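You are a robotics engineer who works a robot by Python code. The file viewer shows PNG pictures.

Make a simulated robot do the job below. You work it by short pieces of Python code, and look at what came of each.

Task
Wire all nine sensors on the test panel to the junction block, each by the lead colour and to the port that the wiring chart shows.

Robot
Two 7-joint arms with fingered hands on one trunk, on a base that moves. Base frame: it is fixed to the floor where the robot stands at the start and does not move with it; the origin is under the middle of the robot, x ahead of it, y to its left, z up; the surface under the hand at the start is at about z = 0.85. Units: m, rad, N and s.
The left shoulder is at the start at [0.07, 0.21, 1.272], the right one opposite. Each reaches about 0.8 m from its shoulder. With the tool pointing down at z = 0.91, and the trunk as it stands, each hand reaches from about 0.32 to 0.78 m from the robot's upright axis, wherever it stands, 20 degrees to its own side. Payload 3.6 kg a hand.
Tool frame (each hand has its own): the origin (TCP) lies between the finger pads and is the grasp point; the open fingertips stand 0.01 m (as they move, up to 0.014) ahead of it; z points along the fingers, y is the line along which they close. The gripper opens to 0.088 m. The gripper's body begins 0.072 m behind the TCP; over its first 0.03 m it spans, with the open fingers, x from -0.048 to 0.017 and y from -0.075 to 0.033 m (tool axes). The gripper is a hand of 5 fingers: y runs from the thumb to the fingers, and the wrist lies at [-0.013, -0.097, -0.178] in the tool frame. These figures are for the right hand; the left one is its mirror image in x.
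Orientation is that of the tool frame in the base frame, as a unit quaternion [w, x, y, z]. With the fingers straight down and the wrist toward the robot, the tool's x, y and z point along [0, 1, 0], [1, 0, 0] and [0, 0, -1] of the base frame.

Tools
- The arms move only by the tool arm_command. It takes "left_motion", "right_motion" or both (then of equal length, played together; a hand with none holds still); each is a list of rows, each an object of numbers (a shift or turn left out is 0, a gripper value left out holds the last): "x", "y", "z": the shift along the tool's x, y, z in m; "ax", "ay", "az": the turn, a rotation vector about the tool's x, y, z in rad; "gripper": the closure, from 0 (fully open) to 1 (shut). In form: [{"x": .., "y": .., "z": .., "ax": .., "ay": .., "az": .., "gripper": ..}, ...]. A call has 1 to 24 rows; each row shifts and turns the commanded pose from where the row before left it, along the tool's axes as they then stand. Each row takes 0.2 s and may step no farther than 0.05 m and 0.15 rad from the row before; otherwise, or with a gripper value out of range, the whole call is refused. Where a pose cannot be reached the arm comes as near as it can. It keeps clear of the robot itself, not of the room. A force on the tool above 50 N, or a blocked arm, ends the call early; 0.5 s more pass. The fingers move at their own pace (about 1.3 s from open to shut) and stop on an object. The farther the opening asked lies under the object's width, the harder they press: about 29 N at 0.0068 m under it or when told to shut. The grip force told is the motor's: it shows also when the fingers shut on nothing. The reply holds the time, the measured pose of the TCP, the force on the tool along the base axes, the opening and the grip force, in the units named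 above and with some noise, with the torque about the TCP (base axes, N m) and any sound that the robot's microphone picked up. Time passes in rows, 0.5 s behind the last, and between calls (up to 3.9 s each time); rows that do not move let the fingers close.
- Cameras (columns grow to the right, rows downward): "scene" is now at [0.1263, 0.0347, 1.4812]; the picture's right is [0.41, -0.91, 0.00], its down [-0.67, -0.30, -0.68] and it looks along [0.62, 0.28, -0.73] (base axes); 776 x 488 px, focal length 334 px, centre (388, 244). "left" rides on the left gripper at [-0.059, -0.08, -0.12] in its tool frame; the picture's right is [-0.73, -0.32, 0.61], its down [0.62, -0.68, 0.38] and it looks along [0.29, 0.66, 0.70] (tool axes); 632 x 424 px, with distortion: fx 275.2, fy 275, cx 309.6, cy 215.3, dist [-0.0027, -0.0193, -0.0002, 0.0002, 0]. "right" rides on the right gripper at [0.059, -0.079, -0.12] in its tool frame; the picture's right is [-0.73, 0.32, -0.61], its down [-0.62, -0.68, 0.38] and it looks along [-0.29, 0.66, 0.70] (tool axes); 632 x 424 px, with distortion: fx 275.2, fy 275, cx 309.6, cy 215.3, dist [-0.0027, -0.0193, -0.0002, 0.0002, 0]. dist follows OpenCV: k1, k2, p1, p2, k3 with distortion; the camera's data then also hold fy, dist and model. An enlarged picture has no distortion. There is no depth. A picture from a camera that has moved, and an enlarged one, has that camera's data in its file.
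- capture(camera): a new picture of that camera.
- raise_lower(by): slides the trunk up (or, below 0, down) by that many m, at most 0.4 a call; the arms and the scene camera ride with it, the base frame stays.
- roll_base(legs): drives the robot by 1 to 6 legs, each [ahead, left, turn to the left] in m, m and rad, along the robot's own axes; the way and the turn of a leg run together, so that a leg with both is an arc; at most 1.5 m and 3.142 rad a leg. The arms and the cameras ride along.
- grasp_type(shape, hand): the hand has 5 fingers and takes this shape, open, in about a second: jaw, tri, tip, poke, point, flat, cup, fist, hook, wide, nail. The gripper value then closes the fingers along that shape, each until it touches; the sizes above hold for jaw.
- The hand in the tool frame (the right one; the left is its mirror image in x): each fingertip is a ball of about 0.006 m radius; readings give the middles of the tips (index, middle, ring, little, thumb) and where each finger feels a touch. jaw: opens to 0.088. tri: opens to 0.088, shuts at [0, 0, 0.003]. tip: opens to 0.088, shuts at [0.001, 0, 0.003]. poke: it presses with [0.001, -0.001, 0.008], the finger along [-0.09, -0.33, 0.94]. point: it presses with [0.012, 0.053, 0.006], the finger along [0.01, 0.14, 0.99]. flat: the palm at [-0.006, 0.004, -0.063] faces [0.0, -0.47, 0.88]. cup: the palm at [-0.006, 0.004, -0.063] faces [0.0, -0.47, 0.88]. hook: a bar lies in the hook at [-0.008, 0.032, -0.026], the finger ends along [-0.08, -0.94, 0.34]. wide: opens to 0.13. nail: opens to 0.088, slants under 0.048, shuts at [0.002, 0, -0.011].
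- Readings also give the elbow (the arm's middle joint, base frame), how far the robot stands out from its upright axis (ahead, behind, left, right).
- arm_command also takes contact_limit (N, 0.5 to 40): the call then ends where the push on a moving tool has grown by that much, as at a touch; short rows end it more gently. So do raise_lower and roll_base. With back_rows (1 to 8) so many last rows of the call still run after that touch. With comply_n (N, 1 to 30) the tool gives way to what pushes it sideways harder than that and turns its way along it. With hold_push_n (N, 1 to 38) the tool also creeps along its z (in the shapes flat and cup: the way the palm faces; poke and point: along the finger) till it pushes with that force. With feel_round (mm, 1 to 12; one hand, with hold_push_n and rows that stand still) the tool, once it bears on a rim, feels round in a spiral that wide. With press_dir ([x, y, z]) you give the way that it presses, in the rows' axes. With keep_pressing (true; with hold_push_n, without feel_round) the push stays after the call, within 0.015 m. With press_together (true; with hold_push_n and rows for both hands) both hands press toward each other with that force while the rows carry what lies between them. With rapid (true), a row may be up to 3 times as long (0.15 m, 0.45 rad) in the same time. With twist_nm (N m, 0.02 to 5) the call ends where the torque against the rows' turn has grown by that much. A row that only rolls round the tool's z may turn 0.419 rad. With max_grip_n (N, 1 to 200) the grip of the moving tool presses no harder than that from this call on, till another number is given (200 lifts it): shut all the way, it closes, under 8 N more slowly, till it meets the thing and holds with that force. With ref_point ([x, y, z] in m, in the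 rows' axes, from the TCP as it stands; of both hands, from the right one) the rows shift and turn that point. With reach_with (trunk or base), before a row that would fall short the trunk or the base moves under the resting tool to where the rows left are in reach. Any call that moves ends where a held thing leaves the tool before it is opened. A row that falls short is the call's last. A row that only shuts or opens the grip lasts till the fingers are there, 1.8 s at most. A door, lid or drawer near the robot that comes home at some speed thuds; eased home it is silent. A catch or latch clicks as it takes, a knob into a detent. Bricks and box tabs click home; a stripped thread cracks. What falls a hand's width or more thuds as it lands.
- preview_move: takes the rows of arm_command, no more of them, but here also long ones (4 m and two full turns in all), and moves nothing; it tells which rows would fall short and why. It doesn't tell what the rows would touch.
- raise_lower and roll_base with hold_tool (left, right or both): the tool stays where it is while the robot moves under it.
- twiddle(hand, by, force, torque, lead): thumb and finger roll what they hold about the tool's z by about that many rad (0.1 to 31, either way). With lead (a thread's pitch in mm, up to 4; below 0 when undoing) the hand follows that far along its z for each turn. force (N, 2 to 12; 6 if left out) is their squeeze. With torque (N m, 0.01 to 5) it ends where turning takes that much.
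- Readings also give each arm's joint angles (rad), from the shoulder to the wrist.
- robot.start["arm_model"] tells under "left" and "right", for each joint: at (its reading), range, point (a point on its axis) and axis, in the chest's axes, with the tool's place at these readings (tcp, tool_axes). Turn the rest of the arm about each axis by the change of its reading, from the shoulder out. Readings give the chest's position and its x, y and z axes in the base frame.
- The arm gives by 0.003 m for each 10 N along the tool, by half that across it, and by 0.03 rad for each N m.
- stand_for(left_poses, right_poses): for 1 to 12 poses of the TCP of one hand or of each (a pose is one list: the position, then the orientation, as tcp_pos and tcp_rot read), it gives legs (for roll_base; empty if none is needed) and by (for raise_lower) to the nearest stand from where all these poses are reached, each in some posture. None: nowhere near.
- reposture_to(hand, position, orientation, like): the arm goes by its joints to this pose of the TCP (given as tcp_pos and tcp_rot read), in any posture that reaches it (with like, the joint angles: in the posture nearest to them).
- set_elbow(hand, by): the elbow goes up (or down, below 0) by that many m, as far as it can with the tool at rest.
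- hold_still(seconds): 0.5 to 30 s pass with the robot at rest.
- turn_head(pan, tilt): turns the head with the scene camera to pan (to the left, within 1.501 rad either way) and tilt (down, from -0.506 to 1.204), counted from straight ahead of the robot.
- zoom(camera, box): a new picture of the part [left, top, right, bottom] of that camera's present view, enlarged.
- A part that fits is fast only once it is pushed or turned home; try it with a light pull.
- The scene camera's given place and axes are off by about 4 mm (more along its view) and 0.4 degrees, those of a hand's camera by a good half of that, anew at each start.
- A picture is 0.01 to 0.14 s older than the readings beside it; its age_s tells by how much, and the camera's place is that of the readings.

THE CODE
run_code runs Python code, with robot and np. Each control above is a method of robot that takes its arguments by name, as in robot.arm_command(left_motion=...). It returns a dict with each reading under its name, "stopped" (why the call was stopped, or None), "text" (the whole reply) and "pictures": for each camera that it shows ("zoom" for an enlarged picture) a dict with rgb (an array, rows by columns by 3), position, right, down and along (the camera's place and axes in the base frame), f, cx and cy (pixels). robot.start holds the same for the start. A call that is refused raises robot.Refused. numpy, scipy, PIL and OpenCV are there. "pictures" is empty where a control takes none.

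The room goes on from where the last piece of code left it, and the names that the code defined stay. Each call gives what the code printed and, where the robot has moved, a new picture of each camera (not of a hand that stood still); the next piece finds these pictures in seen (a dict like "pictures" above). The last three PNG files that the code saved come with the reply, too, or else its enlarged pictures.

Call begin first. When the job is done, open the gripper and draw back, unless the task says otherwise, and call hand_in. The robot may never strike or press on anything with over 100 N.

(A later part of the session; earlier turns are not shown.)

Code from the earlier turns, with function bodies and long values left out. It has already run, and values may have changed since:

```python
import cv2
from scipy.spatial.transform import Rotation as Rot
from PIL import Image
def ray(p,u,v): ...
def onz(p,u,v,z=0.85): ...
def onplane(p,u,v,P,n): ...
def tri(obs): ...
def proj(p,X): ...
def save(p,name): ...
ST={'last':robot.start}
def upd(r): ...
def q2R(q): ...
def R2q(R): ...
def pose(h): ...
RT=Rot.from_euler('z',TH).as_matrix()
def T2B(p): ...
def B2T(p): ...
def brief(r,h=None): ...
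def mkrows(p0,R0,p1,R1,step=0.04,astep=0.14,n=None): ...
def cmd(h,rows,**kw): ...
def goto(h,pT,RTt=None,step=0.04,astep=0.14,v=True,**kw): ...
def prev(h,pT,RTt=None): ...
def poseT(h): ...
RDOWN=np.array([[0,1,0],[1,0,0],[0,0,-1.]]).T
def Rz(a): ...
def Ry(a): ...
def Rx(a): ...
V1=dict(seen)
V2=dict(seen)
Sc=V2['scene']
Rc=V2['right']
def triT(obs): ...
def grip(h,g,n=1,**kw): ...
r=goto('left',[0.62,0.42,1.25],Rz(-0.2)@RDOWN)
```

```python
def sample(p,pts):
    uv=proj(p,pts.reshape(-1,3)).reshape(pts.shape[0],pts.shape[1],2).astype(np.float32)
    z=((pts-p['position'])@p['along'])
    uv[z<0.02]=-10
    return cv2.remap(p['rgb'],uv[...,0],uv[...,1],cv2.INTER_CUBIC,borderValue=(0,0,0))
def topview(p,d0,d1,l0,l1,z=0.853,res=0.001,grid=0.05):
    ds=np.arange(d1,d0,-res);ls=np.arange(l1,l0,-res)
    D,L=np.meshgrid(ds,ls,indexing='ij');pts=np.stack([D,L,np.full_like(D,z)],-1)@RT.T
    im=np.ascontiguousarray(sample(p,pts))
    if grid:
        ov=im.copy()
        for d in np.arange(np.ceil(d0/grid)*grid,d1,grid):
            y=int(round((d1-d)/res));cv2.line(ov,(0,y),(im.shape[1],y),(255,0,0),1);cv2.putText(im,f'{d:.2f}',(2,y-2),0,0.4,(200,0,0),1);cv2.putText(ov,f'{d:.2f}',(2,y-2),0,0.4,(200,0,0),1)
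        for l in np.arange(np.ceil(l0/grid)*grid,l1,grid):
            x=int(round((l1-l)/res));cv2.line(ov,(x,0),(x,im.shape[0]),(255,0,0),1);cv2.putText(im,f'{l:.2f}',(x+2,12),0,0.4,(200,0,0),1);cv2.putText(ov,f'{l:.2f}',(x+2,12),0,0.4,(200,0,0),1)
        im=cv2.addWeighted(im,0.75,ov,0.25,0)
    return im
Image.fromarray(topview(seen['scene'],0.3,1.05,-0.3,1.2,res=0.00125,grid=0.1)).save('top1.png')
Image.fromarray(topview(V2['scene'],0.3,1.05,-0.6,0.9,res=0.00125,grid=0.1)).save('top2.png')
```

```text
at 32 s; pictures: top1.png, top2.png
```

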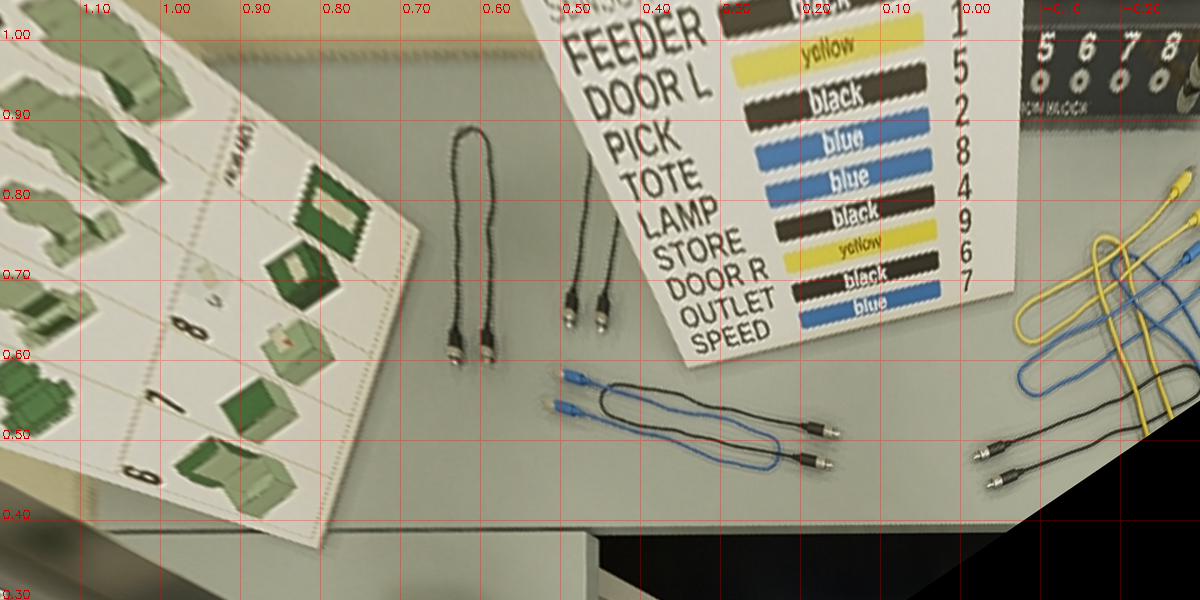

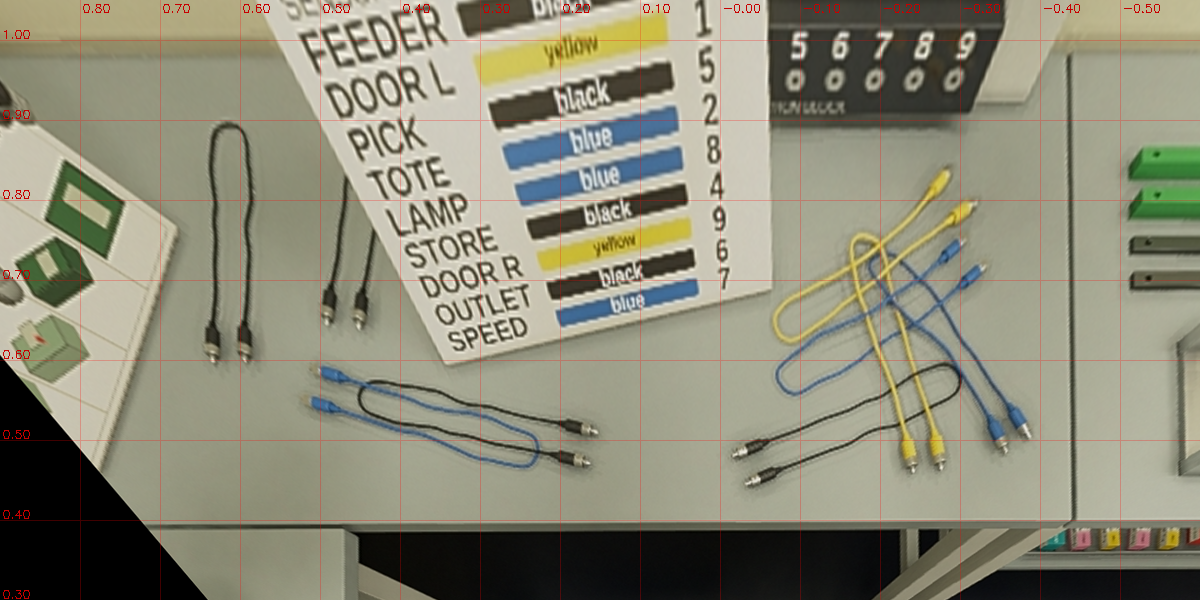

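```python
upd(robot.turn_head(pan=0.0,tilt=0.75))
r=upd(robot.grasp_type(shape='jaw',hand='right'))
e_=np.array([0.226,-0.974,0]);nb=np.array([0.974,0.226,0]);up=np.array([0,0,1.])
lean=np.radians(29.5)
cy=np.cos(lean)*nb-np.sin(lean)*up; cs=np.sin(lean)*nb+np.cos(lean)*up
def mkR(y,z):
    z=np.asarray(z,float)/np.linalg.norm(z);y=np.asarray(y,float);y=y-z*(y@z);y/=np.linalg.norm(y);return np.array([np.cross(y,z),y,z]).T
Rch=mkR(cy,-e_)
BRc=np.array([0.692,-0.067,0.852]);BLc=np.array([0.597,0.342,0.852])
pg=BRc+0.15*cs
print(pg)
prev('right',pg+0.05*e_,Rch)
print(robot.stand_for(right_poses=[list(T2B(pg))+R2q(RT@Rch)])['text'])
```

```text
[ 0.7639 -0.0503  0.9826]
right hand would fall short: row 6, 7, 8 (row 6: the arm is stretched; short by 0.023 m and 0.122 rad; no clear posture reaches the last pose from here; it does with the base 0.2 m ahead and 0.0 to the left; with reach_with the robot looks for a place from which the rows are in reach)
right fingertips at the last pose, as now bent (base frame): [[0.811, 0.147, 0.959], [0.8, 0.142, 0.95], [0.795, 0.137, 0.937], [0.793, 0.121, 0.927], [0.734, 0.103, 1.004]]
legs: [[0.225, 0.0, 0.0]]
by: -0.1
at 35 s; pictures: scene
```

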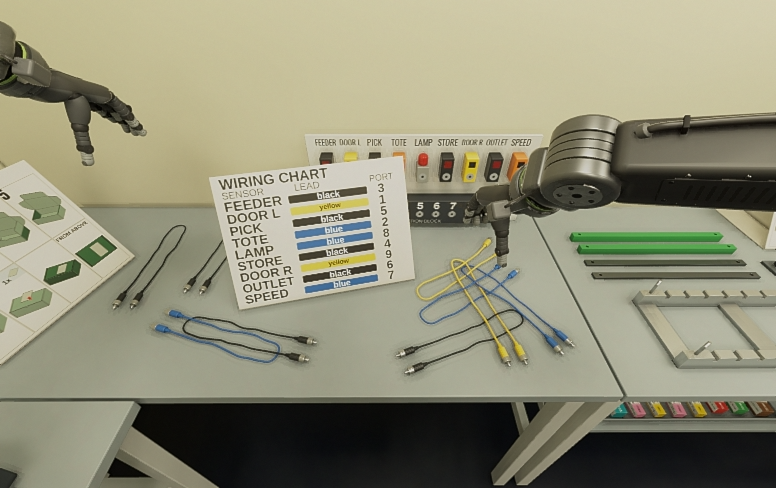

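```python
prev('left',[0.42,0.28,1.15],Rz(-1.7)@RDOWN)
r=goto('left',[0.42,0.28,1.15],Rz(-1.7)@RDOWN)
```

```text
every row is in reach
left fingertips at the last pose, as now bent (base frame): [[0.327, 0.338, 1.149], [0.341, 0.339, 1.148], [0.354, 0.341, 1.151], [0.367, 0.345, 1.167], [0.315, 0.436, 1.15]]
t=38.2 stop=None
 left T=[0.4222 0.2761 1.1509] F=[-0.2  1.2  0. ] w=0.0877 g=0.1 q=[-0.812, 1.93, 0.834, 1.831, 2.423, -1.276, -1.292]
  left joints allow a turn about the tool's z of: [0.524, -2.967]
  err [ 0.0022 -0.0039  0.0009] 0.6
at 38 s; pictures: scene, left
```

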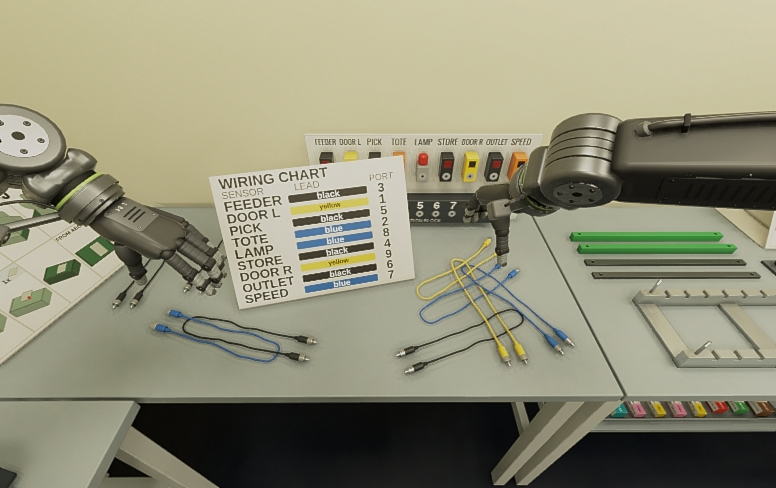

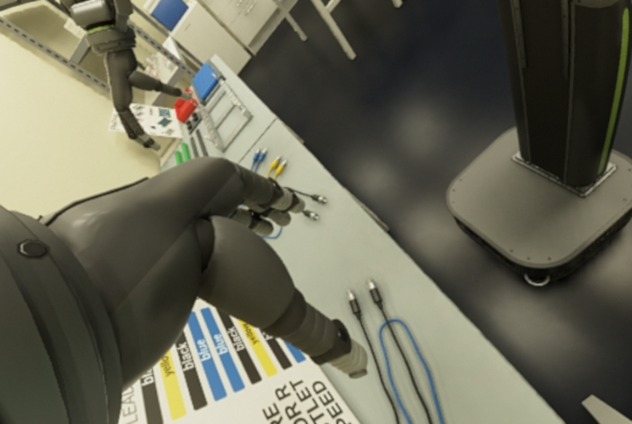

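```python
L=seen['left']
for z in (0.15,0.2,0.25):
    print(z,[B2T(onz(L,u,v,z)).round(3) for u,v in [(513,157),(584,196),(449,195),(530,268),(614,168)]])
S=seen['scene']
print('right leg foot',B2T(onz(S,493,478,0)),B2T(onz(S,503,484,0)))
print('leg left table',B2T(onz(V2['scene'],215,486,0.3)))
r=robot.zoom(camera='scene',box=[440,360,660,488])
```

```text
0.15 [array([-0.098, -0.176,  0.15 ]), array([-0.094,  0.089,  0.15 ]), array([ 0.156, -0.241,  0.15 ]), array([0.19 , 0.148, 0.15 ]), array([-0.219,  0.087,  0.15 ])]
0.2 [array([-0.077, -0.152,  0.2  ]), array([-0.073,  0.101,  0.2  ]), array([ 0.166, -0.214,  0.2  ]), array([0.198, 0.158, 0.2  ]), array([-0.192,  0.099,  0.2  ])]
0.25 [array([-0.056, -0.128,  0.25 ]), array([-0.052,  0.113,  0.25 ]), array([ 0.176, -0.187,  0.25 ]), array([0.206, 0.167, 0.25 ]), array([-0.166,  0.111,  0.25 ])]
right leg foot [ 0.45   -0.3902 -0.    ] [ 0.4316 -0.4228  0.    ]
leg left table [0.3689 0.5067 0.3   ]
at 38 s; pictures: 051_zoom.png
```

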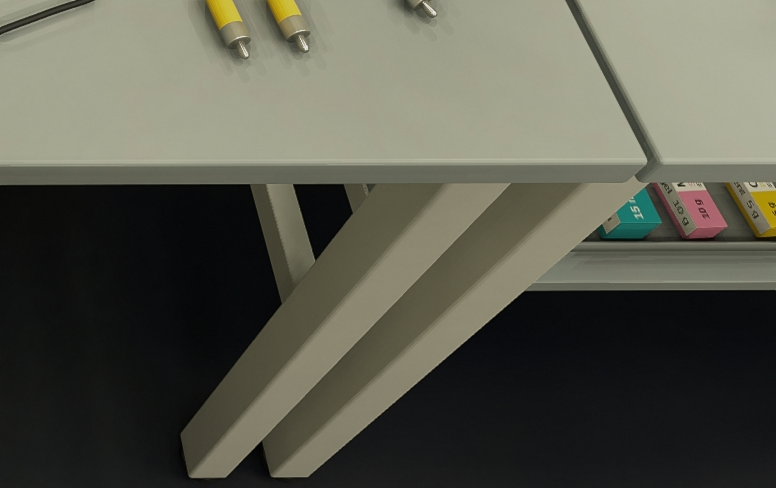

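```python
r=goto('left',[0.40,0.36,1.20],Rz(-0.8)@RDOWN)
r=goto('right',[0.45,-0.22,1.15],Rz(0.8)@RDOWN)
r=upd(robot.roll_base(legs=[[0.22,0,0.0]])); brief(r); print(r['robot x, y, heading'])
upd(robot.turn_head(pan=0.0,tilt=0.85))
prev('right',pg+0.05*e_,Rch)
```

```text
t=40.1 stop=None
 left T=[0.4011 0.3621 1.2006] F=[0.5 0.2 0.6] w=0.0877 g=0.2 q=[-0.447, 1.478, 0.874, 2.012, 1.922, -1.386, -0.367]
  left joints allow a turn about the tool's z of: [0.175, -0.698]
  err [0.0011 0.0021 0.0006] 0.4
t=41.4 stop=None
 right T=[ 0.4511 -0.2227  1.147 ] F=[-0.6 -0.6 -0.6] w=0.0844 g=0.1 q=[2.231, 1.265, -2.126, 2.143, 1.752, -0.89, 0.03]
  right joints allow a turn about the tool's z of: [2.269, -1.396]
  err [ 0.0011 -0.0027 -0.003 ] 0.3
t=43.7 stop=None
 left T=[0.6217 0.3611 1.1991] F=[ 0.1 -0.8 -0.2] w=0.0877 g=0.0 q=[-0.449, 1.48, 0.873, 2.011, 1.923, -1.386, -0.37]
 right T=[ 0.6739 -0.2235  1.1478] F=[-0.8  0.4 -1.1] w=0.0844 g=0.0 q=[2.232, 1.265, -2.126, 2.143, 1.754, -0.894, 0.03]
[0.2131, 0.0663, 0.288]
every row is in reach
right fingertips at the last pose, as now bent (base frame): [[0.809, 0.152, 0.963], [0.803, 0.15, 0.95], [0.799, 0.144, 0.938], [0.8, 0.126, 0.927], [0.732, 0.106, 1.007]]
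at 45 s; pictures: scene, right, left
```

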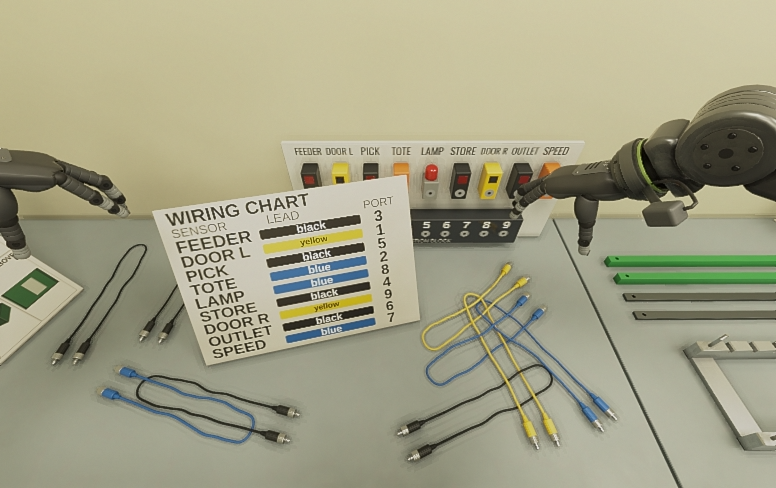

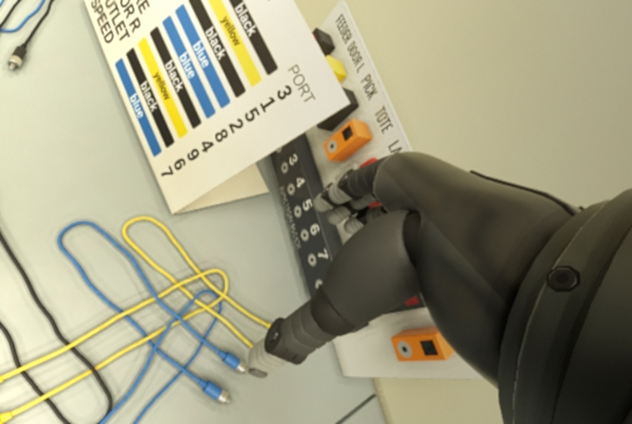

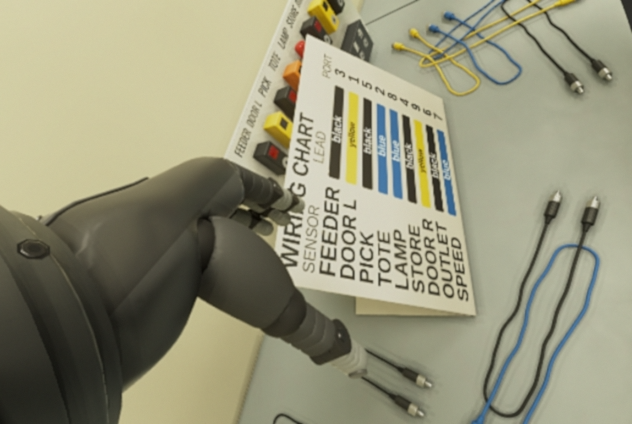

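```python
V3=dict(seen);S=V3['scene']
print('BL',B2T(onz(S,207,366,0.852)),'BR',B2T(onz(S,420,320,0.852)))
print('BL',triT([(S,207,366),(V3['left'],476,315)]),'BR',triT([(S,420,320),(V3['right'],172,213),(V3['left'],441,89)]))
print('TR',triT([(S,408,176),(V3['right'],349,103),(V3['left'],306,35)]))
print('footR',B2T(onz(V3['right'],270,193,0.852)),'footL',B2T(onz(V3['left'],356,313,0.852)))
r=grip('right',0.4,2)
r=goto('right',pg+0.05*e_,Rch)
```

```text
BL [0.5936 0.3419 0.852 ] BR [ 0.69   -0.0658  0.852 ]
BL (array([0.5976, 0.3403, 0.8531]), [0.0044, 0.0044]) BR (array([ 0.6888, -0.0709,  0.8733]), [0.0113, 0.0038, 0.0097])
TR (array([ 0.841 , -0.0334,  1.1131]), [0.0066, 0.0007, 0.0063])
footR [ 0.8833 -0.0273  0.852 ] footL [0.7896 0.3825 0.852 ]
t=49.5 stop=None
 right T=[ 0.7734 -0.0993  0.9824] F=[-0.2  0.5  0.1] w=0.0528 g=0.0 q=[0.915, 0.801, -1.361, 1.33, 2.751, -0.628, 0.202]
  right joints allow a turn about the tool's z of: [1.222, -1.047]
  err [-0.0018 -0.0003 -0.0002] 0.3
at 50 s; pictures: scene, right
```

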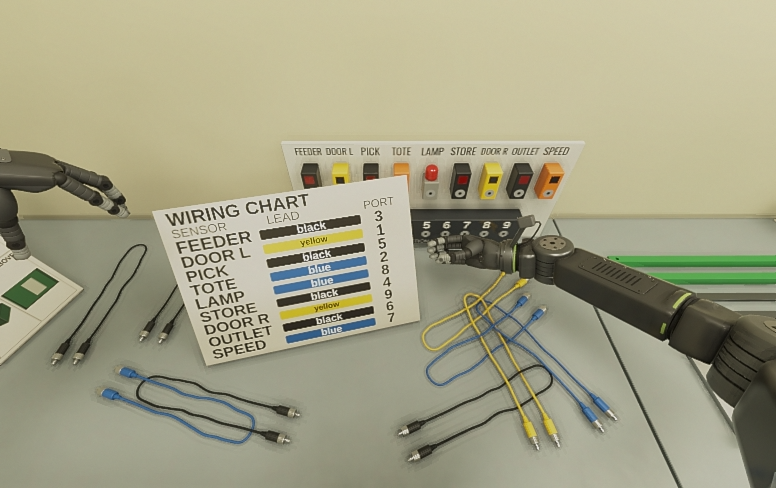

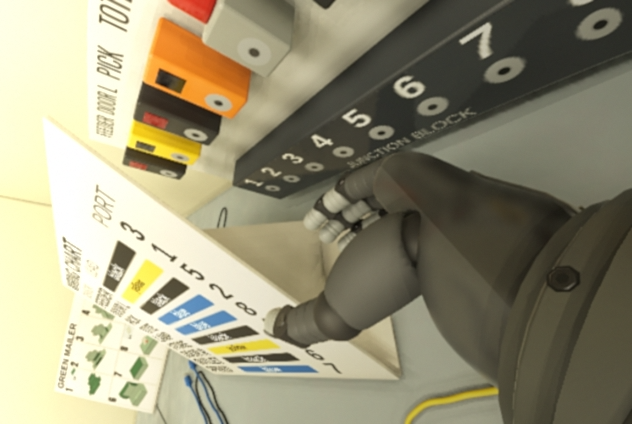

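```python
r=goto('right',pg-0.022*e_,Rch,step=0.012,contact_limit=4)
r=grip('right',1.0,2,max_grip_n=15); brief(r,'right'); print(r['right_fingertips'])
r=upd(robot.hold_still(seconds=0.6)); brief(r,'right')
```

```text
t=52.9 stop=None
 right T=[ 0.7598 -0.0268  0.9815] F=[-0.3 -0.4  0.2] w=0.0528 g=0.1 q=[0.84, 0.702, -1.272, 1.438, 2.47, -0.483, 0.435]
  right joints allow a turn about the tool's z of: [1.396, -1.222]
  err [ 0.0008  0.0021 -0.0011] 0.4
t=55.7 stop=None
 right T=[ 0.7599 -0.0267  0.9816] F=[ 0.   0.1 -0.1] w=0.0001 g=14.6 q=[0.838, 0.7, -1.269, 1.436, 2.471, -0.485, 0.428]
  right_touch: [[0.0037, -0.0003, 0.0029], [-0.0082, -0.0003, 0.0031], [-0.0231, 0.0002, 0.0001], [-0.0358, -0.0009, -0.01], [-0.0005, -0.003, 0.0028]]
  right joints allow a turn about the tool's z of: [1.396, -1.222]
[[0.0044, 0.0041, 0.0029], [-0.0087, 0.0039, 0.0023], [-0.0222, 0.0041, 0.0005], [-0.037, 0.0026, -0.0099], [0.0003, -0.0069, 0.0035]]
t=56.3 stop=None
 right T=[ 0.7599 -0.0268  0.9816] F=[-0.1  0.4  0.1] w=0.0001 g=15.2 q=[0.836, 0.7, -1.269, 1.436, 2.471, -0.485, 0.428]
  right_touch: [[0.0031, 0.0001, 0.0033], [-0.0079, 0.0006, 0.0043], [-0.023, 0.0003, 0.0007], [-0.0373, -0.0002, -0.0104], [-0.0005, -0.0036, 0.0035]]
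at 56 s; pictures: scene, right
```

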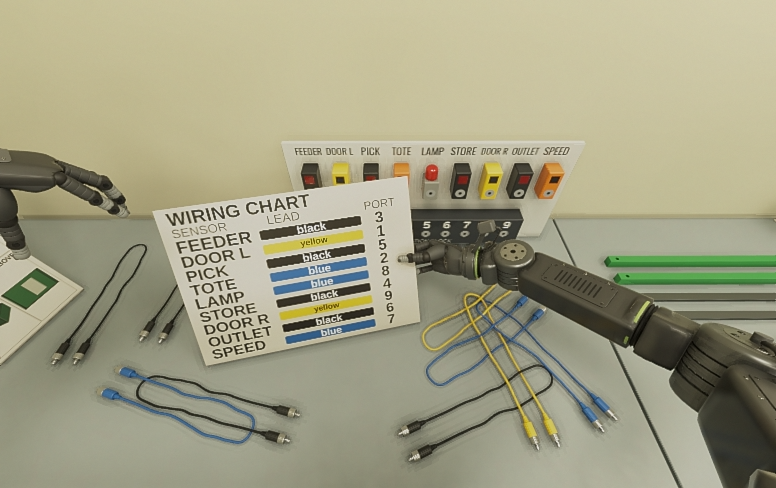

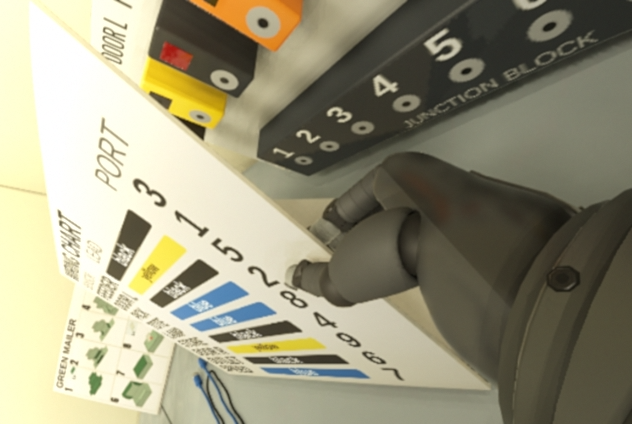

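```python
p,R=poseT('right')
r=goto('right',p-0.015*e_,None,step=0.005,contact_limit=6)
r=upd(robot.hold_still(seconds=0.6)); brief(r,'right')
S=robot.capture(camera='scene')['pictures']['scene']
```

```text
t=57.4 stop=None
 right T=[ 0.7568 -0.0135  0.9809] F=[ 0.7 -2.   2.3] w=0.0001 g=14.4 q=[0.843, 0.679, -1.286, 1.449, 2.45, -0.45, 0.45]
  right_touch: [[0.0045, -0.0002, 0.0029], [-0.0077, 0.0004, 0.0033], [-0.023, -0.0017, -0.0003], [-0.036, -0.001, -0.0105], [-0.0003, -0.0032, 0.0021]]
  right joints allow a turn about the tool's z of: [1.571, -1.396]
  err [ 0.0003 -0.0013 -0.0007] 0.0
t=58.0 stop=None
 right T=[ 0.7568 -0.0135  0.9808] F=[ 0.3 -1.6  2.3] w=0.0001 g=15.2 q=[0.843, 0.679, -1.286, 1.449, 2.45, -0.45, 0.45]
  right_touch: [[0.0032, -0.001, 0.0023], [-0.0078, 0.0002, 0.0032], [-0.0227, -0.0012, 0.0002], [-0.0358, -0.0007, -0.0101], [0.0005, -0.0033, 0.003]]
at 58 s; pictures: scene, right
```

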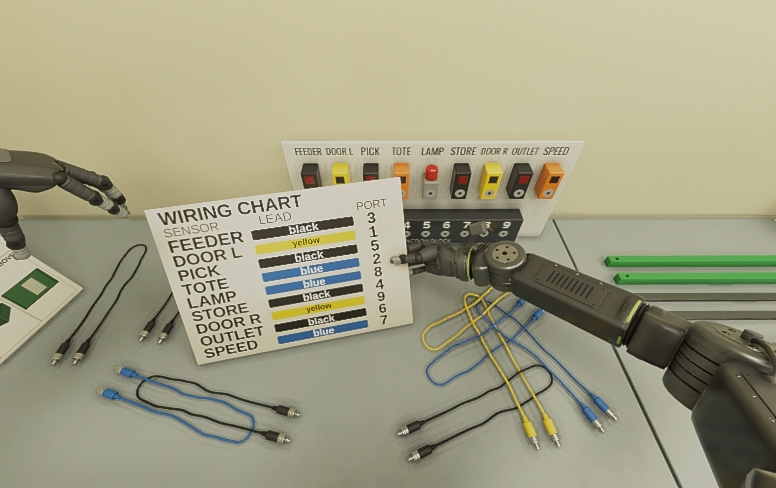

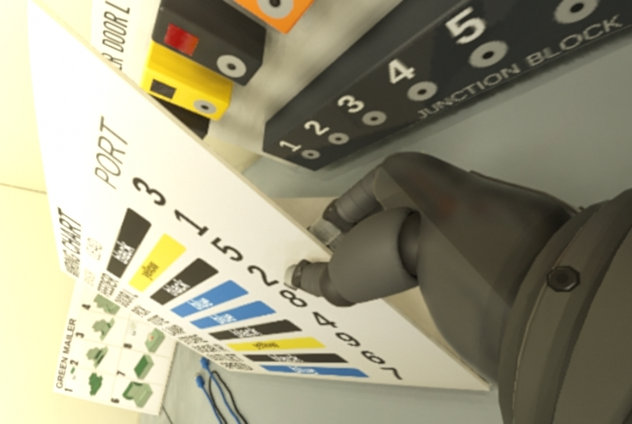

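```python
r=grip('right',0.45,3)
p,R=poseT('right')
r=goto('right',p+0.08*e_,None)
def Rplug(h,phi,theta,mode):
    """tool orientation (table frame) for a plug pointing along yaw phi; theta: lean of the fingers toward the plug's nose; mode 'i' index forward, 'm' middle forward"""
    s=1 if (h=='right')==(mode=='i') else -1
    z=np.array([np.sin(theta),0,-np.cos(theta)]); y=np.array([0,-s,0.])
    return Rz(phi)@mkR(y,z)
r=goto('right',[0.70,-0.22,1.10],Rplug('right',np.radians(60),np.radians(20),'i'))
prev('right',[0.80,-0.24,1.0],Rplug('right',0,np.radians(30),'i'))
```

```text
t=61.1 stop=None
 right T=[ 0.7736 -0.09    0.9805] F=[-0.3 -1.1  0.3] w=0.0484 g=0.0 q=[0.777, 0.747, -1.119, 1.33, 2.459, -0.679, 0.391]
  right joints allow a turn about the tool's z of: [1.222, -1.222]
  err [-0.0016  0.001   0.    ] 0.0
t=63.8 stop=None
 right T=[ 0.7004 -0.2211  1.1019] F=[-0.2 -0.3  0.2] w=0.0484 g=0.1 q=[1.705, 1.203, -1.742, 2.339, 0.866, -1.3, 1.909]
  right joints allow a turn about the tool's z of: [1.745, -1.047]
  err [ 0.0004 -0.0011  0.0019] 0.5
right hand would fall short: row 7, 8 (row 7: joint 6, 7 at its end (1 is at the shoulder); short by 0.005 m and 0.052 rad; another posture of the arm reaches the last pose; with reach_with the robot looks for a place from which the rows are in reach)
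right fingertips at the last pose, as now bent (base frame): [[0.849, -0.027, 0.999], [0.838, -0.031, 0.991], [0.825, -0.036, 0.988], [0.81, -0.041, 0.99], [0.827, 0.03, 0.997]]
at 64 s; pictures: scene, right
```

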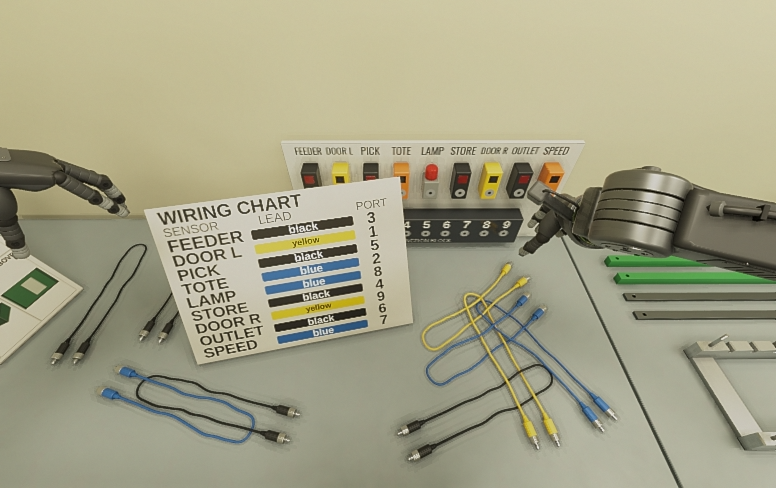

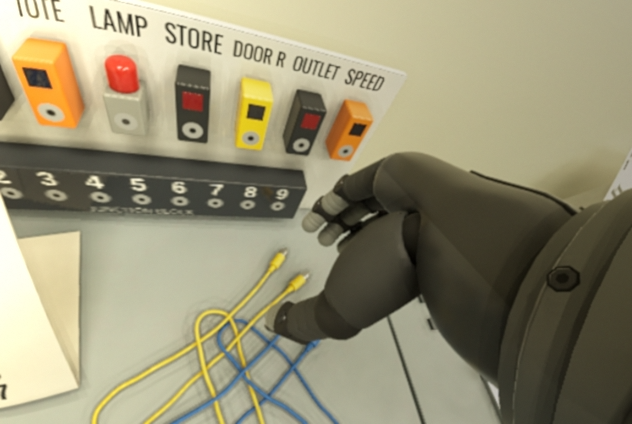

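```python
V4=dict(seen)
AM=robot.start['arm_model']
def rodr(a,t):
    K=np.array([[0,-a[2],a[1]],[a[2],0,-a[0]],[-a[1],a[0],0]]);return np.eye(3)+np.sin(t)*K+(1-np.cos(t))*K@K
AMn={h:dict(at=np.array(m['at']),pt=np.array(m['point']),ax=np.array(m['axis'])/np.linalg.norm(m['axis'],axis=1)[:,None],tcp=np.array(m['tcp']),R=Rot.from_matrix(np.array(m['tool_axes']).T).as_matrix(),rng=np.array(m['range'])) for h,m in AM.items()}
def fk(h,q):
    m=AMn[h];R=np.eye(3);t=np.zeros(3);ax=[];pt=[]
    for i in range(7):
        ax.append(R@m['ax'][i]);pt.append(R@m['pt'][i]+t)
        Ri=rodr(m['ax'][i],q[i]-m['at'][i]);ti=m['pt'][i]-Ri@m['pt'][i]
        t=R@ti+t;R=R@Ri
    return R@m['tcp']+t,R@m['R'],np.array(ax),np.array(pt)
def ik(h,p,R,q0,it=60,center=0.15):
    m=AMn[h];q=np.array(q0,float);lo,hi=m['rng'].T;mid=(lo+hi)/2;hw=(hi-lo)/2
    for k in range(it):
        pc,Rc,ax,pt=fk(h,q)
        e=np.r_[p-pc,0.3*Rot.from_matrix(R@Rc.T).as_rotvec()]
        J=np.r_[np.cross(ax,pc-pt).T,0.3*ax.T]
        Ji=J.T@np.linalg.inv(J@J.T+1e-4*np.eye(6))
        g=-((q-mid)/hw)**5*center*(k<it-8)
        dq=Ji@e+(np.eye(7)-Ji@J)@g*3
        n=np.abs(dq).max()
        if n>0.4:dq*=0.4/n
        q=np.clip(q+dq,lo,hi)
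    pc,Rc,ax,pt=fk(h,q)
    err=np.linalg.norm(np.r_[p-pc,0.3*Rot.from_matrix(R@Rc.T).as_rotvec()])
    return q,err,np.minimum(q-lo,hi-q).min(),pt
def chestT():
    r=ST['last'];return B2T(r['chest position']),RT.T@np.array(r['chest axes']).T
rng=np.random.default_rng(0)
def sols(h,pT,R,chest=None,n=10):
    c,Rc=chestT() if chest is None else (np.array(chest[:3]),Rz(chest[3] if len(chest)>3 else 0))
    p=Rc.T@(np.array(pT)-c);R=Rc.T@R;out=[]
    lo,hi=AMn[h]['rng'].T
    for i in range(n):
        q,e,mg,pt=ik(h,p,R,lo+(hi-lo)*rng.uniform(0.2,0.8,7))
        if e<0.002 and not any(np.abs(q-o[0]).max()<0.5 for o in out): out.append((q,mg,Rc@pt[3]+c))
    return sorted(out,key=lambda o:-o[1])
c,Rc=chestT();print(c)
p,R,_,_=fk('right',ST['last']['right_joint angles']);print(Rc@p+c,poseT('right')[0])
D=np.radians
for mode,th in (('i',30),('m',38)):
  for pT in ([0.885,-0.28,0.885],[0.885,-0.1,0.885],[0.885,0.1,0.885],[0.9,-0.34,1.0],[0.9,0.16,1.0]):
    print(mode,pT)
    for q,mg,el in sols('right',pT,Rplug('right',0,D(th),mode),chest=[0.3,0.1,1.27])[:3]: print('    ',q.round(2),round(mg,2),el.round(2))
```

```text
[0.2223 0.0016 1.2708]
[ 0.6972 -0.2213  1.1028] [ 0.7004 -0.2211  1.1019]
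i [0.885, -0.28, 0.885]
     [ 0.43 -0.18  0.47  1.45  2.35  1.07 -1.76] 0.22 [ 0.52 -0.07  1.  ]
     [ 1.6  -0.31  2.48  1.45 -2.07  0.13  1.04] 0.08 [ 0.67 -0.04  1.26]
     [ 1.53 -0.38  2.34  1.45  0.34 -0.06 -1.26] 0.02 [ 0.66 -0.02  1.24]
i [0.885, -0.1, 0.885]
     [ 1.53  0.27 -2.36  1.41 -2.16  1.33  0.09] 0.09 [ 0.67 -0.18  1.24]
     [ 0.35 -0.3   0.01  1.41 -0.97 -1.33  1.8 ] 0.08 [ 0.49 -0.02  1.  ]
     [ 0.35 -0.34  0.06  1.41  2.13  1.3  -1.36] 0.07 [ 0.49 -0.01  1.01]
i [0.885, 0.1, 0.885]
i [0.9, -0.34, 1.0]
     [ 0.69 -0.17  0.65  1.55 -0.79 -1.21  1.03] 0.2 [ 0.58 -0.08  1.05]
     [ 0.73 -0.22  0.73  1.55  2.31  1.17 -2.16] 0.18 [ 0.59 -0.06  1.06]
     [ 1.59  1.   -2.    1.55 -2.41  1.26 -0.53] 0.15 [ 0.56 -0.36  1.26]
i [0.9, 0.16, 1.0]
m [0.885, -0.28, 0.885]
     [ 0.86  0.99 -1.22  1.03 -0.77  0.78  0.75] 0.63 [ 0.52 -0.35  1.15]
     [ 0.54  0.8  -0.45  1.03  1.76 -1.04 -2.22] 0.37 [ 0.5  -0.32  1.09]
m [0.885, -0.1, 0.885]
     [ 0.89  0.86 -1.32  1.44 -1.41  0.44  1.52] 0.97 [ 0.54 -0.33  1.14]
     [ 0.7   0.81 -1.02  1.44  1.56 -0.58 -1.6 ] 0.83 [ 0.53 -0.32  1.11]
     [ 1.3   0.84 -1.95  1.44 -0.65  0.19  1.05] 0.62 [ 0.58 -0.32  1.2 ]
m [0.885, 0.1, 0.885]
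     [ 0.87  0.42 -1.29  1.4   0.89 -0.55 -0.83] 0.83 [ 0.6  -0.21  1.09]
     [ 1.26  0.42 -1.89  1.4   0.69 -0.27 -0.16] 0.67 [ 0.64 -0.21  1.17]
     [ 0.66  0.33 -0.95  1.4  -2.31  0.72  2.07] 0.55 [ 0.56 -0.19  1.05]
m [0.9, -0.34, 1.0]
     [ 1.11  1.09 -1.25  0.98 -0.81  1.03  0.87] 0.39 [ 0.52 -0.37  1.2 ]
     [ 0.84  0.99 -0.68  0.98  1.95 -1.18 -2.16] 0.23 [ 0.52 -0.36  1.16]
m [0.9, 0.16, 1.0]
     [ 1.1   0.32 -1.3   1.47  0.91 -0.76 -0.64] 0.65 [ 0.64 -0.18  1.14]
     [ 0.94  0.26 -1.06  1.47 -2.32  0.9   2.35] 0.52 [ 0.62 -0.16  1.1 ]
at 64 s; pictures: none, as the robot has not moved
```

```python
for pT in ([0.55,-0.3,0.86],[0.7,-0.3,0.86],[0.55,-0.1,0.86],[0.7,-0.1,0.86],[0.7,0.1,0.86]):
    s=f'{pT}: '
    for phi in (60,30,0,-45,-90,-120,-150,-180):
        o=[x for x in sols('right',pT,Rplug('right',D(phi),D(35),'m'),chest=[0.22,0.0,1.27],n=8) if x[2][2]>0.98]
        s+=f' {phi}:{o[0][1]:.2f}' if o else f' {phi}:--'
    print(s)
S=V4['scene'];Rr=V4['right']
for n,a,b in [('p4',(406,234),(94,196)),('p6',(446,233),(179,200)),('p9',(504,232),(278,207)),('lamp',(431,194),(125,124)),('store',(460,194),(191,131)),('speed',(546,195),(345,151))]:
    print(n,triT([(S,*a),(Rr,*b)]))
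```

```text
[0.55, -0.3, 0.86]:  60:0.26 30:0.68 0:0.46 -45:0.23 -90:0.24 -120:-- -150:-- -180:--
[0.7, -0.3, 0.86]:  60:0.02 30:0.45 0:0.88 -45:0.59 -90:0.04 -120:0.11 -150:-- -180:0.00
[0.55, -0.1, 0.86]:  60:0.55 30:0.41 0:0.26 -45:0.25 -90:0.14 -120:-- -150:0.00 -180:--
[0.7, -0.1, 0.86]:  60:0.34 30:0.65 0:0.69 -45:-- -90:0.03 -120:-- -150:-- -180:--
[0.7, 0.1, 0.86]:  60:0.44 30:0.68 0:0.68 -45:0.14 -90:-- -120:-- -150:-- -180:--
p4 (array([ 0.8939, -0.0407,  0.8991]), [0.0037, 0.0037])
p6 (array([ 0.905 , -0.1381,  0.8889]), [0.0025, 0.0025])
p9 (array([ 0.9215, -0.2886,  0.8702]), [0.0014, 0.0014])
lamp (array([ 0.902 , -0.0905,  1.014 ]), [0.0027, 0.0027])
store (array([ 0.9053, -0.153 ,  1.0127]), [0.0038, 0.0038])
speed (array([ 0.6816, -0.1994,  1.1984]), [0.0018, 0.0018])
at 64 s; pictures: none, as the robot has not moved
```

```python
CAL=[]
def snap(cam):
    p=robot.capture(camera=cam)['pictures'][cam]; p['cam']=cam; return p
def zoomat(cam,p,XT,half):
    """zoom on table-frame point, half = half-width in m"""
    X=T2B(XT);u,v=proj(p,X);dist=(X-p['position'])@p['along'];H,W=p['rgb'].shape[:2]
    if dist<0.02 or not(0<=u<W and 0<=v<H): return None
    hw=min(max(half*p['f']/dist,W/12),W/2);hh=hw*H/W
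    u=np.clip(u,hw,W-hw);v=np.clip(v,hh,H-hh)
    z=robot.zoom(camera=cam,box=[float(u-hw),float(v-hh),float(u+hw),float(v+hh)])['pictures']['zoom'];z['cam']=cam
    return z
def frontview(p,d,l0,l1,z0,z1,res=0.0005):
    zs=np.arange(z1,z0,-res);ls=np.arange(l1,l0,-res)
    Z,L=np.meshgrid(zs,ls,indexing='ij');pts=np.stack([np.full_like(Z,d),L,Z],-1)@RT.T
    return np.ascontiguousarray(sample(p,pts))
r=upd(robot.grasp_type(shape='tip',hand='right'))
views=[]
views.append((snap('right'),snap('scene')))
for pT,R in (([0.76,-0.22,1.02],Rplug('right',D(60),D(35),'i')),([0.74,-0.25,1.05],Rplug('right',D(120),D(0),'i')),([0.78,-0.25,1.0],Rplug('right',D(-20),D(35),'m')),([0.78,-0.16,0.97],Rplug('right',D(0),D(35),'m'))):
    r=goto('right',pT,R)
    r=upd(robot.hold_still(seconds=0.5))
    views.append((snap('right'),snap('scene')))
ims=[frontview(v[0],0.90,-0.40,0.1,0.85,1.06,0.0008) for v in views]
Image.fromarray(np.vstack(ims)).save('fv.png')
```

```text
t=66.2 stop=None
 right T=[ 0.7616 -0.2204  1.02  ] F=[-0.2 -0.2 -0.1] w=0.0811 g=0.1 q=[1.412, 1.173, -1.766, 2.087, 0.506, -0.836, 2.108]
  right joints allow a turn about the tool's z of: [2.443, -6.283]
  err [ 0.0016 -0.0004  0.    ] 0.5
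t=69.5 stop=None
 right T=[ 0.7382 -0.2468  1.0491] F=[ 0.7  1.2 -0.4] w=0.0811 g=0.0 q=[1.81, 1.176, -2.007, 1.962, 1.346, -0.714, 0.374]
  right joints allow a turn about the tool's z of: [2.094, -1.571]
  err [-0.0018  0.0032 -0.0009] 0.4
t=72.3 stop=None
 right T=[ 0.7799 -0.2512  0.9999] F=[-0.4  0.  -0.4] w=0.0811 g=0.1 q=[1.686, 1.114, -2.112, 1.883, 0.969, -0.33, -0.244]
  right joints allow a turn about the tool's z of: [1.571, 0.0]
  err [-0.0001 -0.0012 -0.0001] 0.5
t=74.5 stop=None
 right T=[ 0.7811 -0.1589  0.9703] F=[ 0.1  1.1 -1.3] w=0.0811 g=0.0 q=[1.679, 0.871, -2.201, 1.768, 1.669, -0.164, -1.018]
  right joints allow a turn about the tool's z of: [0.0, -3.491]
  err [0.0011 0.0011 0.0003] 0.1
at 75 s; pictures: scene, right, fv.png
```

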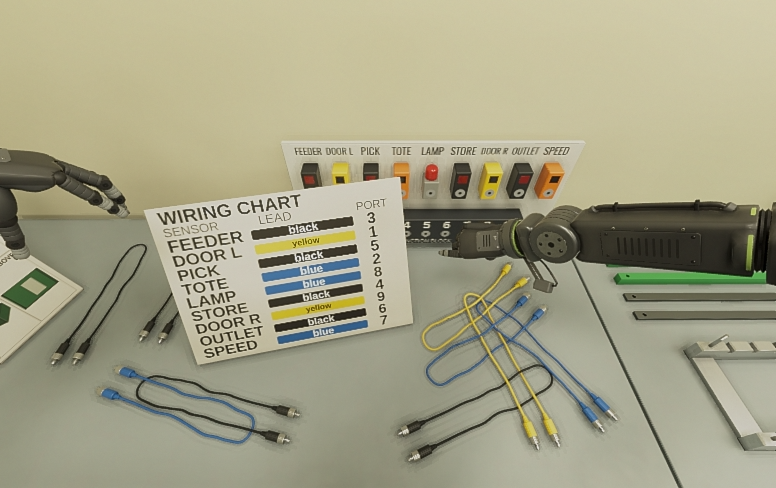

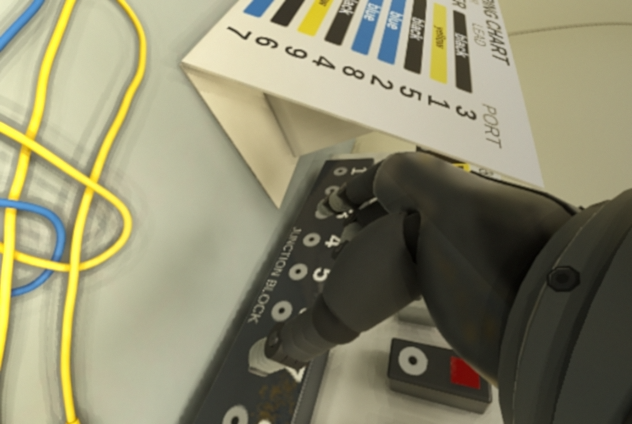

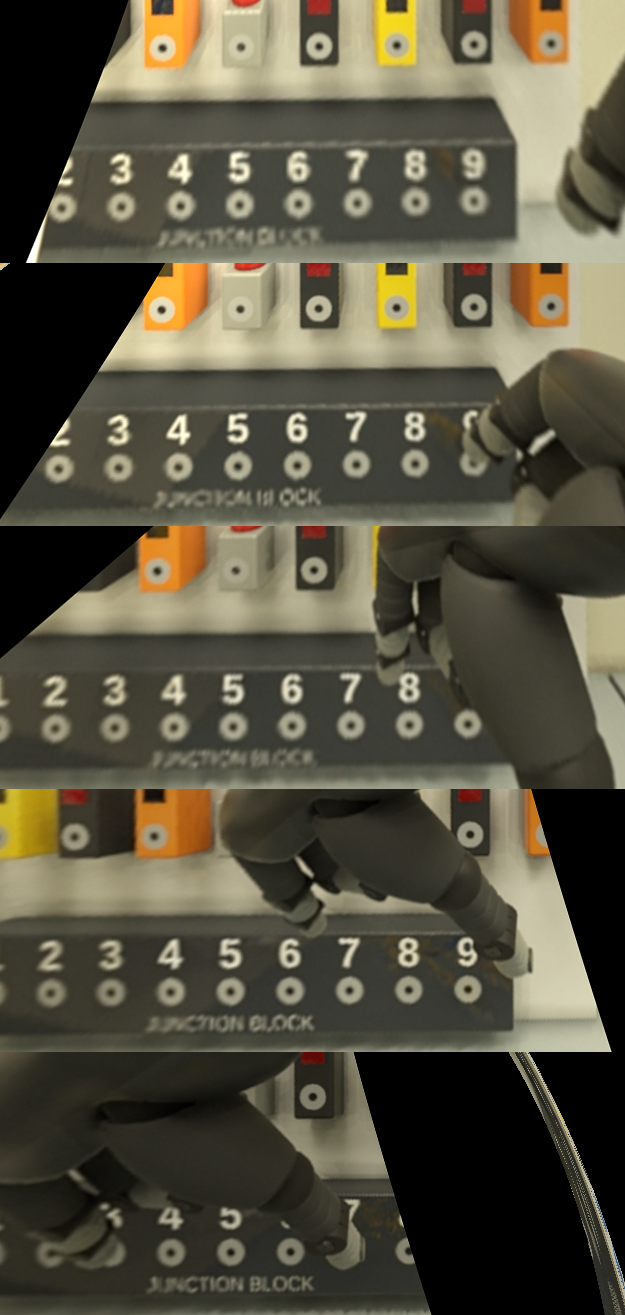

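```python
from scipy.optimize import least_squares
def detsock(p,X,win=0.014,res=0.00025):
    h=win+0.011
    im=frontview(p,X[0],X[1]-h,X[1]+h,X[2]-h,X[2]+h,res).astype(np.float32)
    g=im.mean(2)
    n=int(0.0085/res);yy,xx=np.mgrid[-n:n+1,-n:n+1];rr=np.hypot(xx,yy)*res
    t=np.where(rr<0.0026,0,1).astype(np.float32);t=cv2.GaussianBlur(t,(0,0),0.0009/res);mask=(rr<0.008).astype(np.float32)
    sc=cv2.matchTemplate(g,t,cv2.TM_CCOEFF_NORMED,mask=mask);sc=np.nan_to_num(sc,nan=0,posinf=0,neginf=0)
    _,mx,_,(x,y)=cv2.minMaxLoc(sc);x+=n;y+=n
    cx,cy=float(x),float(y);Y,Xg=np.mgrid[:g.shape[0],:g.shape[1]]
    for _ in range(4):
        r2=np.hypot(Xg-cx,Y-cy)*res;ring=np.median(g[(r2>0.005)&(r2<0.0075)]);w=np.clip(ring*0.9-g,0,None)*(r2<0.0048)
        if w.sum()<=0: return None,0
        cx=(w*Xg).sum()/w.sum();cy=(w*Y).sum()/w.sum()
    Xd=np.array([X[0],X[1]+h-cx*res,X[2]+h-cy*res])
    return proj(p,T2B(Xd)),mx
NAMES=['FEEDER','DOOR L','PICK','TOTE','LAMP','STORE','DOOR R','OUTLET','SPEED']
SOCK={f'p{i}':np.array([0.893,-0.043-(i-4)*0.047,0.897]) for i in range(1,10)}
SOCK.update({n:np.array([0.896,-0.094-(i-4)*0.0615,1.023]) for i,n in enumerate(NAMES)})
def meta(p): return {k:v for k,v in p.items() if k!='rgb'}
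OBS=[]
def addobs(p,thr=0.85,keys=None,win=0.012):
    got=[]
    for k,X in SOCK.items():
        if keys and k not in keys: continue
        XB=T2B(X);dist=(XB-p['position'])@p['along']
        if dist<0.03: continue
        u,v=proj(p,XB);H,W=p['rgb'].shape[:2]
        if not(8<u<W-8 and 8<v<H-8) or dist/np.linalg.norm(XB-p['position'])<0.55: continue
        uv,s=detsock(p,X,win)
        if s>thr: OBS.append((meta(p),k,uv));got.append(k)
    return got
for v in views: print(addobs(v[0]))
def corr(p,c):
    """apply a mount correction c (3 shift, 3 turn in camera axes)"""
    Rc=np.array([p['right'],p['down'],p['along']]).T;Rc=Rot.from_matrix(Rc).as_matrix()
    R2=Rc@Rot.from_rotvec(c[3:]).as_matrix()
    return {**p,'position':p['position']+Rc@c[:3],'right':R2[:,0],'down':R2[:,1],'along':R2[:,2]}
CC={'right':np.zeros(6),'left':np.zeros(6),'scene':np.zeros(6)}
def model(x):
    s={}
    u=np.array([-np.sin(x[0]),np.cos(x[0]),0])
    for i in range(1,10): s[f'p{i}']=x[1:4]-(i-5)*x[4]*u
    for i,n in enumerate(NAMES): s[n]=x[5:8]-(i-4)*x[8]*u
    return s
def bundle():
    def res(x):
        s=model(x);out=[]
        cc={'right':x[9:15],'left':x[15:21],'scene':x[21:27]}
        for p,k,uv in OBS:
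            o,d=ray(corr(p,cc[p['cam']]),*uv);v=T2B(s[k])-o;dist=v@d;e=v-dist*d
            out+=list(e/(0.0003+0.001*dist))
        for k,(a,b) in (('right',(0.002,0.004)),('left',(0.002,0.004)),('scene',(0.004,0.007))): out+=list(cc[k][:3]/a)+list(cc[k][3:]/b)
        return np.array(out)
    x0=np.r_[0,SOCK['p5'],0.047,SOCK['LAMP'],0.0615,CC['right'],CC['left'],CC['scene']]
    o=least_squares(res,x0,loss='soft_l1',x_scale=0.001);x=o.x
    rr=res(x)[:-18].reshape(-1,3);e=np.linalg.norm(rr,axis=1)
    print('yaw',x[0],'p5',x[1:4],x[4],'lamp',x[5:8],x[8]);print('cc',x[9:].reshape(3,6));print('norm res: median',np.median(e),'max',np.sort(e)[-5:])
    return x,e
x,e=bundle()
```

```text
['p3', 'p4', 'p5', 'p6', 'p7', 'p8', 'p9', 'TOTE', 'LAMP', 'STORE', 'DOOR R', 'OUTLET', 'SPEED']
['p2', 'p3', 'p4', 'p5', 'p6', 'p7', 'p8', 'TOTE', 'LAMP', 'STORE', 'DOOR R', 'OUTLET', 'SPEED']
['p1', 'p2', 'p3', 'p4', 'p5', 'p6', 'p7', 'p8', 'p9', 'TOTE', 'LAMP', 'STORE']
['p1', 'p2', 'p3', 'p4', 'p5', 'p6', 'p7', 'p8', 'p9', 'DOOR L', 'PICK', 'TOTE', 'OUTLET']
['p1', 'p4', 'p5', 'p6', 'STORE']
yaw -0.0036081867581085527 p5 [ 0.8956 -0.0904  0.9015] 0.04657847060604363 lamp [ 0.8988 -0.0919  1.0231] 0.062274055926119475
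cc [[-0.0001  0.0013 -0.0002 -0.0047 -0.0033  0.0108]
 [ 0.      0.      0.      0.      0.      0.    ]
 [ 0.      0.      0.      0.      0.      0.    ]]
norm res: median 0.6791693012450597 max [1.4793 1.5362 1.6266 1.6405 1.7062]
at 75 s; pictures: none, as the robot has not moved
```

```python
def applycal(x):
    SOCK.update(model(x));CC['right']=x[9:15].copy();CC['left']=x[15:21].copy();CC['scene']=x[21:27].copy()
applycal(x)
sp=snap('scene')
for k in ['p4','p5','TOTE','LAMP','STORE','DOOR R','OUTLET','SPEED']:
    z=zoomat('scene',sp,SOCK[k],0.1); print(k,addobs(z,keys=[k]))
for v in views[:3]: print(addobs(v[1],thr=0.8))
x,e=bundle();applycal(x)
r=grip('right',0.7,2)
Rm=Rplug('right',D(0),D(35),'m')
r=goto('right',[0.82,-0.14,0.885],Rm)
r=goto('right',[0.82,-0.14,0.850],Rm,step=0.003,contact_limit=2.5)
r=upd(robot.hold_still(seconds=0.6)); brief(r,'right');print(r['right_fingertips'])
p,R=poseT('right');print([(p+R@np.array(t)) for t in r['right_fingertips']])
z=zoomat('scene',snap('scene'),p,0.12)
```

```text
p4 []
p5 ['p5']
TOTE []
LAMP ['LAMP']
STORE ['STORE']
DOOR R ['DOOR R']
OUTLET ['OUTLET']
SPEED ['SPEED']
['p5', 'p6', 'p7', 'p8', 'p9', 'LAMP', 'STORE', 'DOOR R', 'OUTLET']
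['p5', 'p6', 'p7', 'p8', 'p9', 'LAMP', 'STORE', 'DOOR R', 'OUTLET', 'SPEED']
['p5', 'p6', 'p7', 'p8', 'p9', 'LAMP', 'STORE', 'DOOR R', 'OUTLET', 'SPEED']
yaw -0.002572392032370062 p5 [ 0.8951 -0.0908  0.9019] 0.04643290367973665 lamp [ 0.8987 -0.0919  1.023 ] 0.06226398918042106
cc [[-0.0004  0.0014 -0.     -0.0043 -0.0027  0.01  ]
 [-0.     -0.     -0.      0.      0.     -0.    ]
 [ 0.0014 -0.0014 -0.0047  0.0042  0.0025  0.0048]]
norm res: median 0.47119906214416774 max [1.4848 1.5266 1.6017 1.6447 1.686 ]
t=83.7 stop=None
 right T=[ 0.82   -0.1413  0.8847] F=[ 0.6  1.  -0.2] w=0.0242 g=0.1 q=[1.244, 0.728, -1.834, 1.41, 1.908, -0.241, -1.482]
  right joints allow a turn about the tool's z of: [2.269, -3.491]
  err [ 0.     -0.0013 -0.0003] 0.5
t=86.4 stop=stopped in row 11 (right hand): the force on the tool changed by as much as was asked; the commanded pose now lies on the row's line, as far along as the tool got
 right T=[ 0.8191 -0.1401  0.8603] F=[ 0.3 -0.5  1.5] w=0.0258 g=0.1 q=[1.147, 0.7, -1.756, 1.344, 1.929, -0.244, -1.567]
  right_touch: [[0.0032, 0.0212, 0.011], None, None, None, [0.0025, -0.0223, 0.0096]]
  right joints allow a turn about the tool's z of: [2.269, -3.491]
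  stopped in row 11 (right hand): the force on the tool changed by as much as was asked; the commanded pose now lies on the row's line, as far along as the tool got
  err [-0.0009 -0.0001  0.0103] 0.4
t=87.0 stop=None
 right T=[ 0.8188 -0.1403  0.8604] F=[-0.   0.4  1.1] w=0.0289 g=0.0 q=[1.147, 0.7, -1.758, 1.344, 1.929, -0.244, -1.566]
  right_touch: [None, None, None, None, [0.0032, -0.0227, 0.0103]]
[[0.0001, 0.019, 0.0035], [-0.007, -0.0033, -0.0385], [-0.0207, -0.0063, -0.0465], [-0.03, -0.0063, -0.0516], [-0.0004, -0.0201, 0.0024]]
[array([ 0.8207, -0.1213,  0.8575]), array([ 0.8023, -0.1437,  0.8959]), array([ 0.8089, -0.1467,  0.9103]), array([ 0.8135, -0.1468,  0.9198]), array([ 0.8205, -0.1604,  0.8586])]
at 87 s; pictures: scene, right, 101_zoom.png, 102_zoom.png, 108_zoom.png
```

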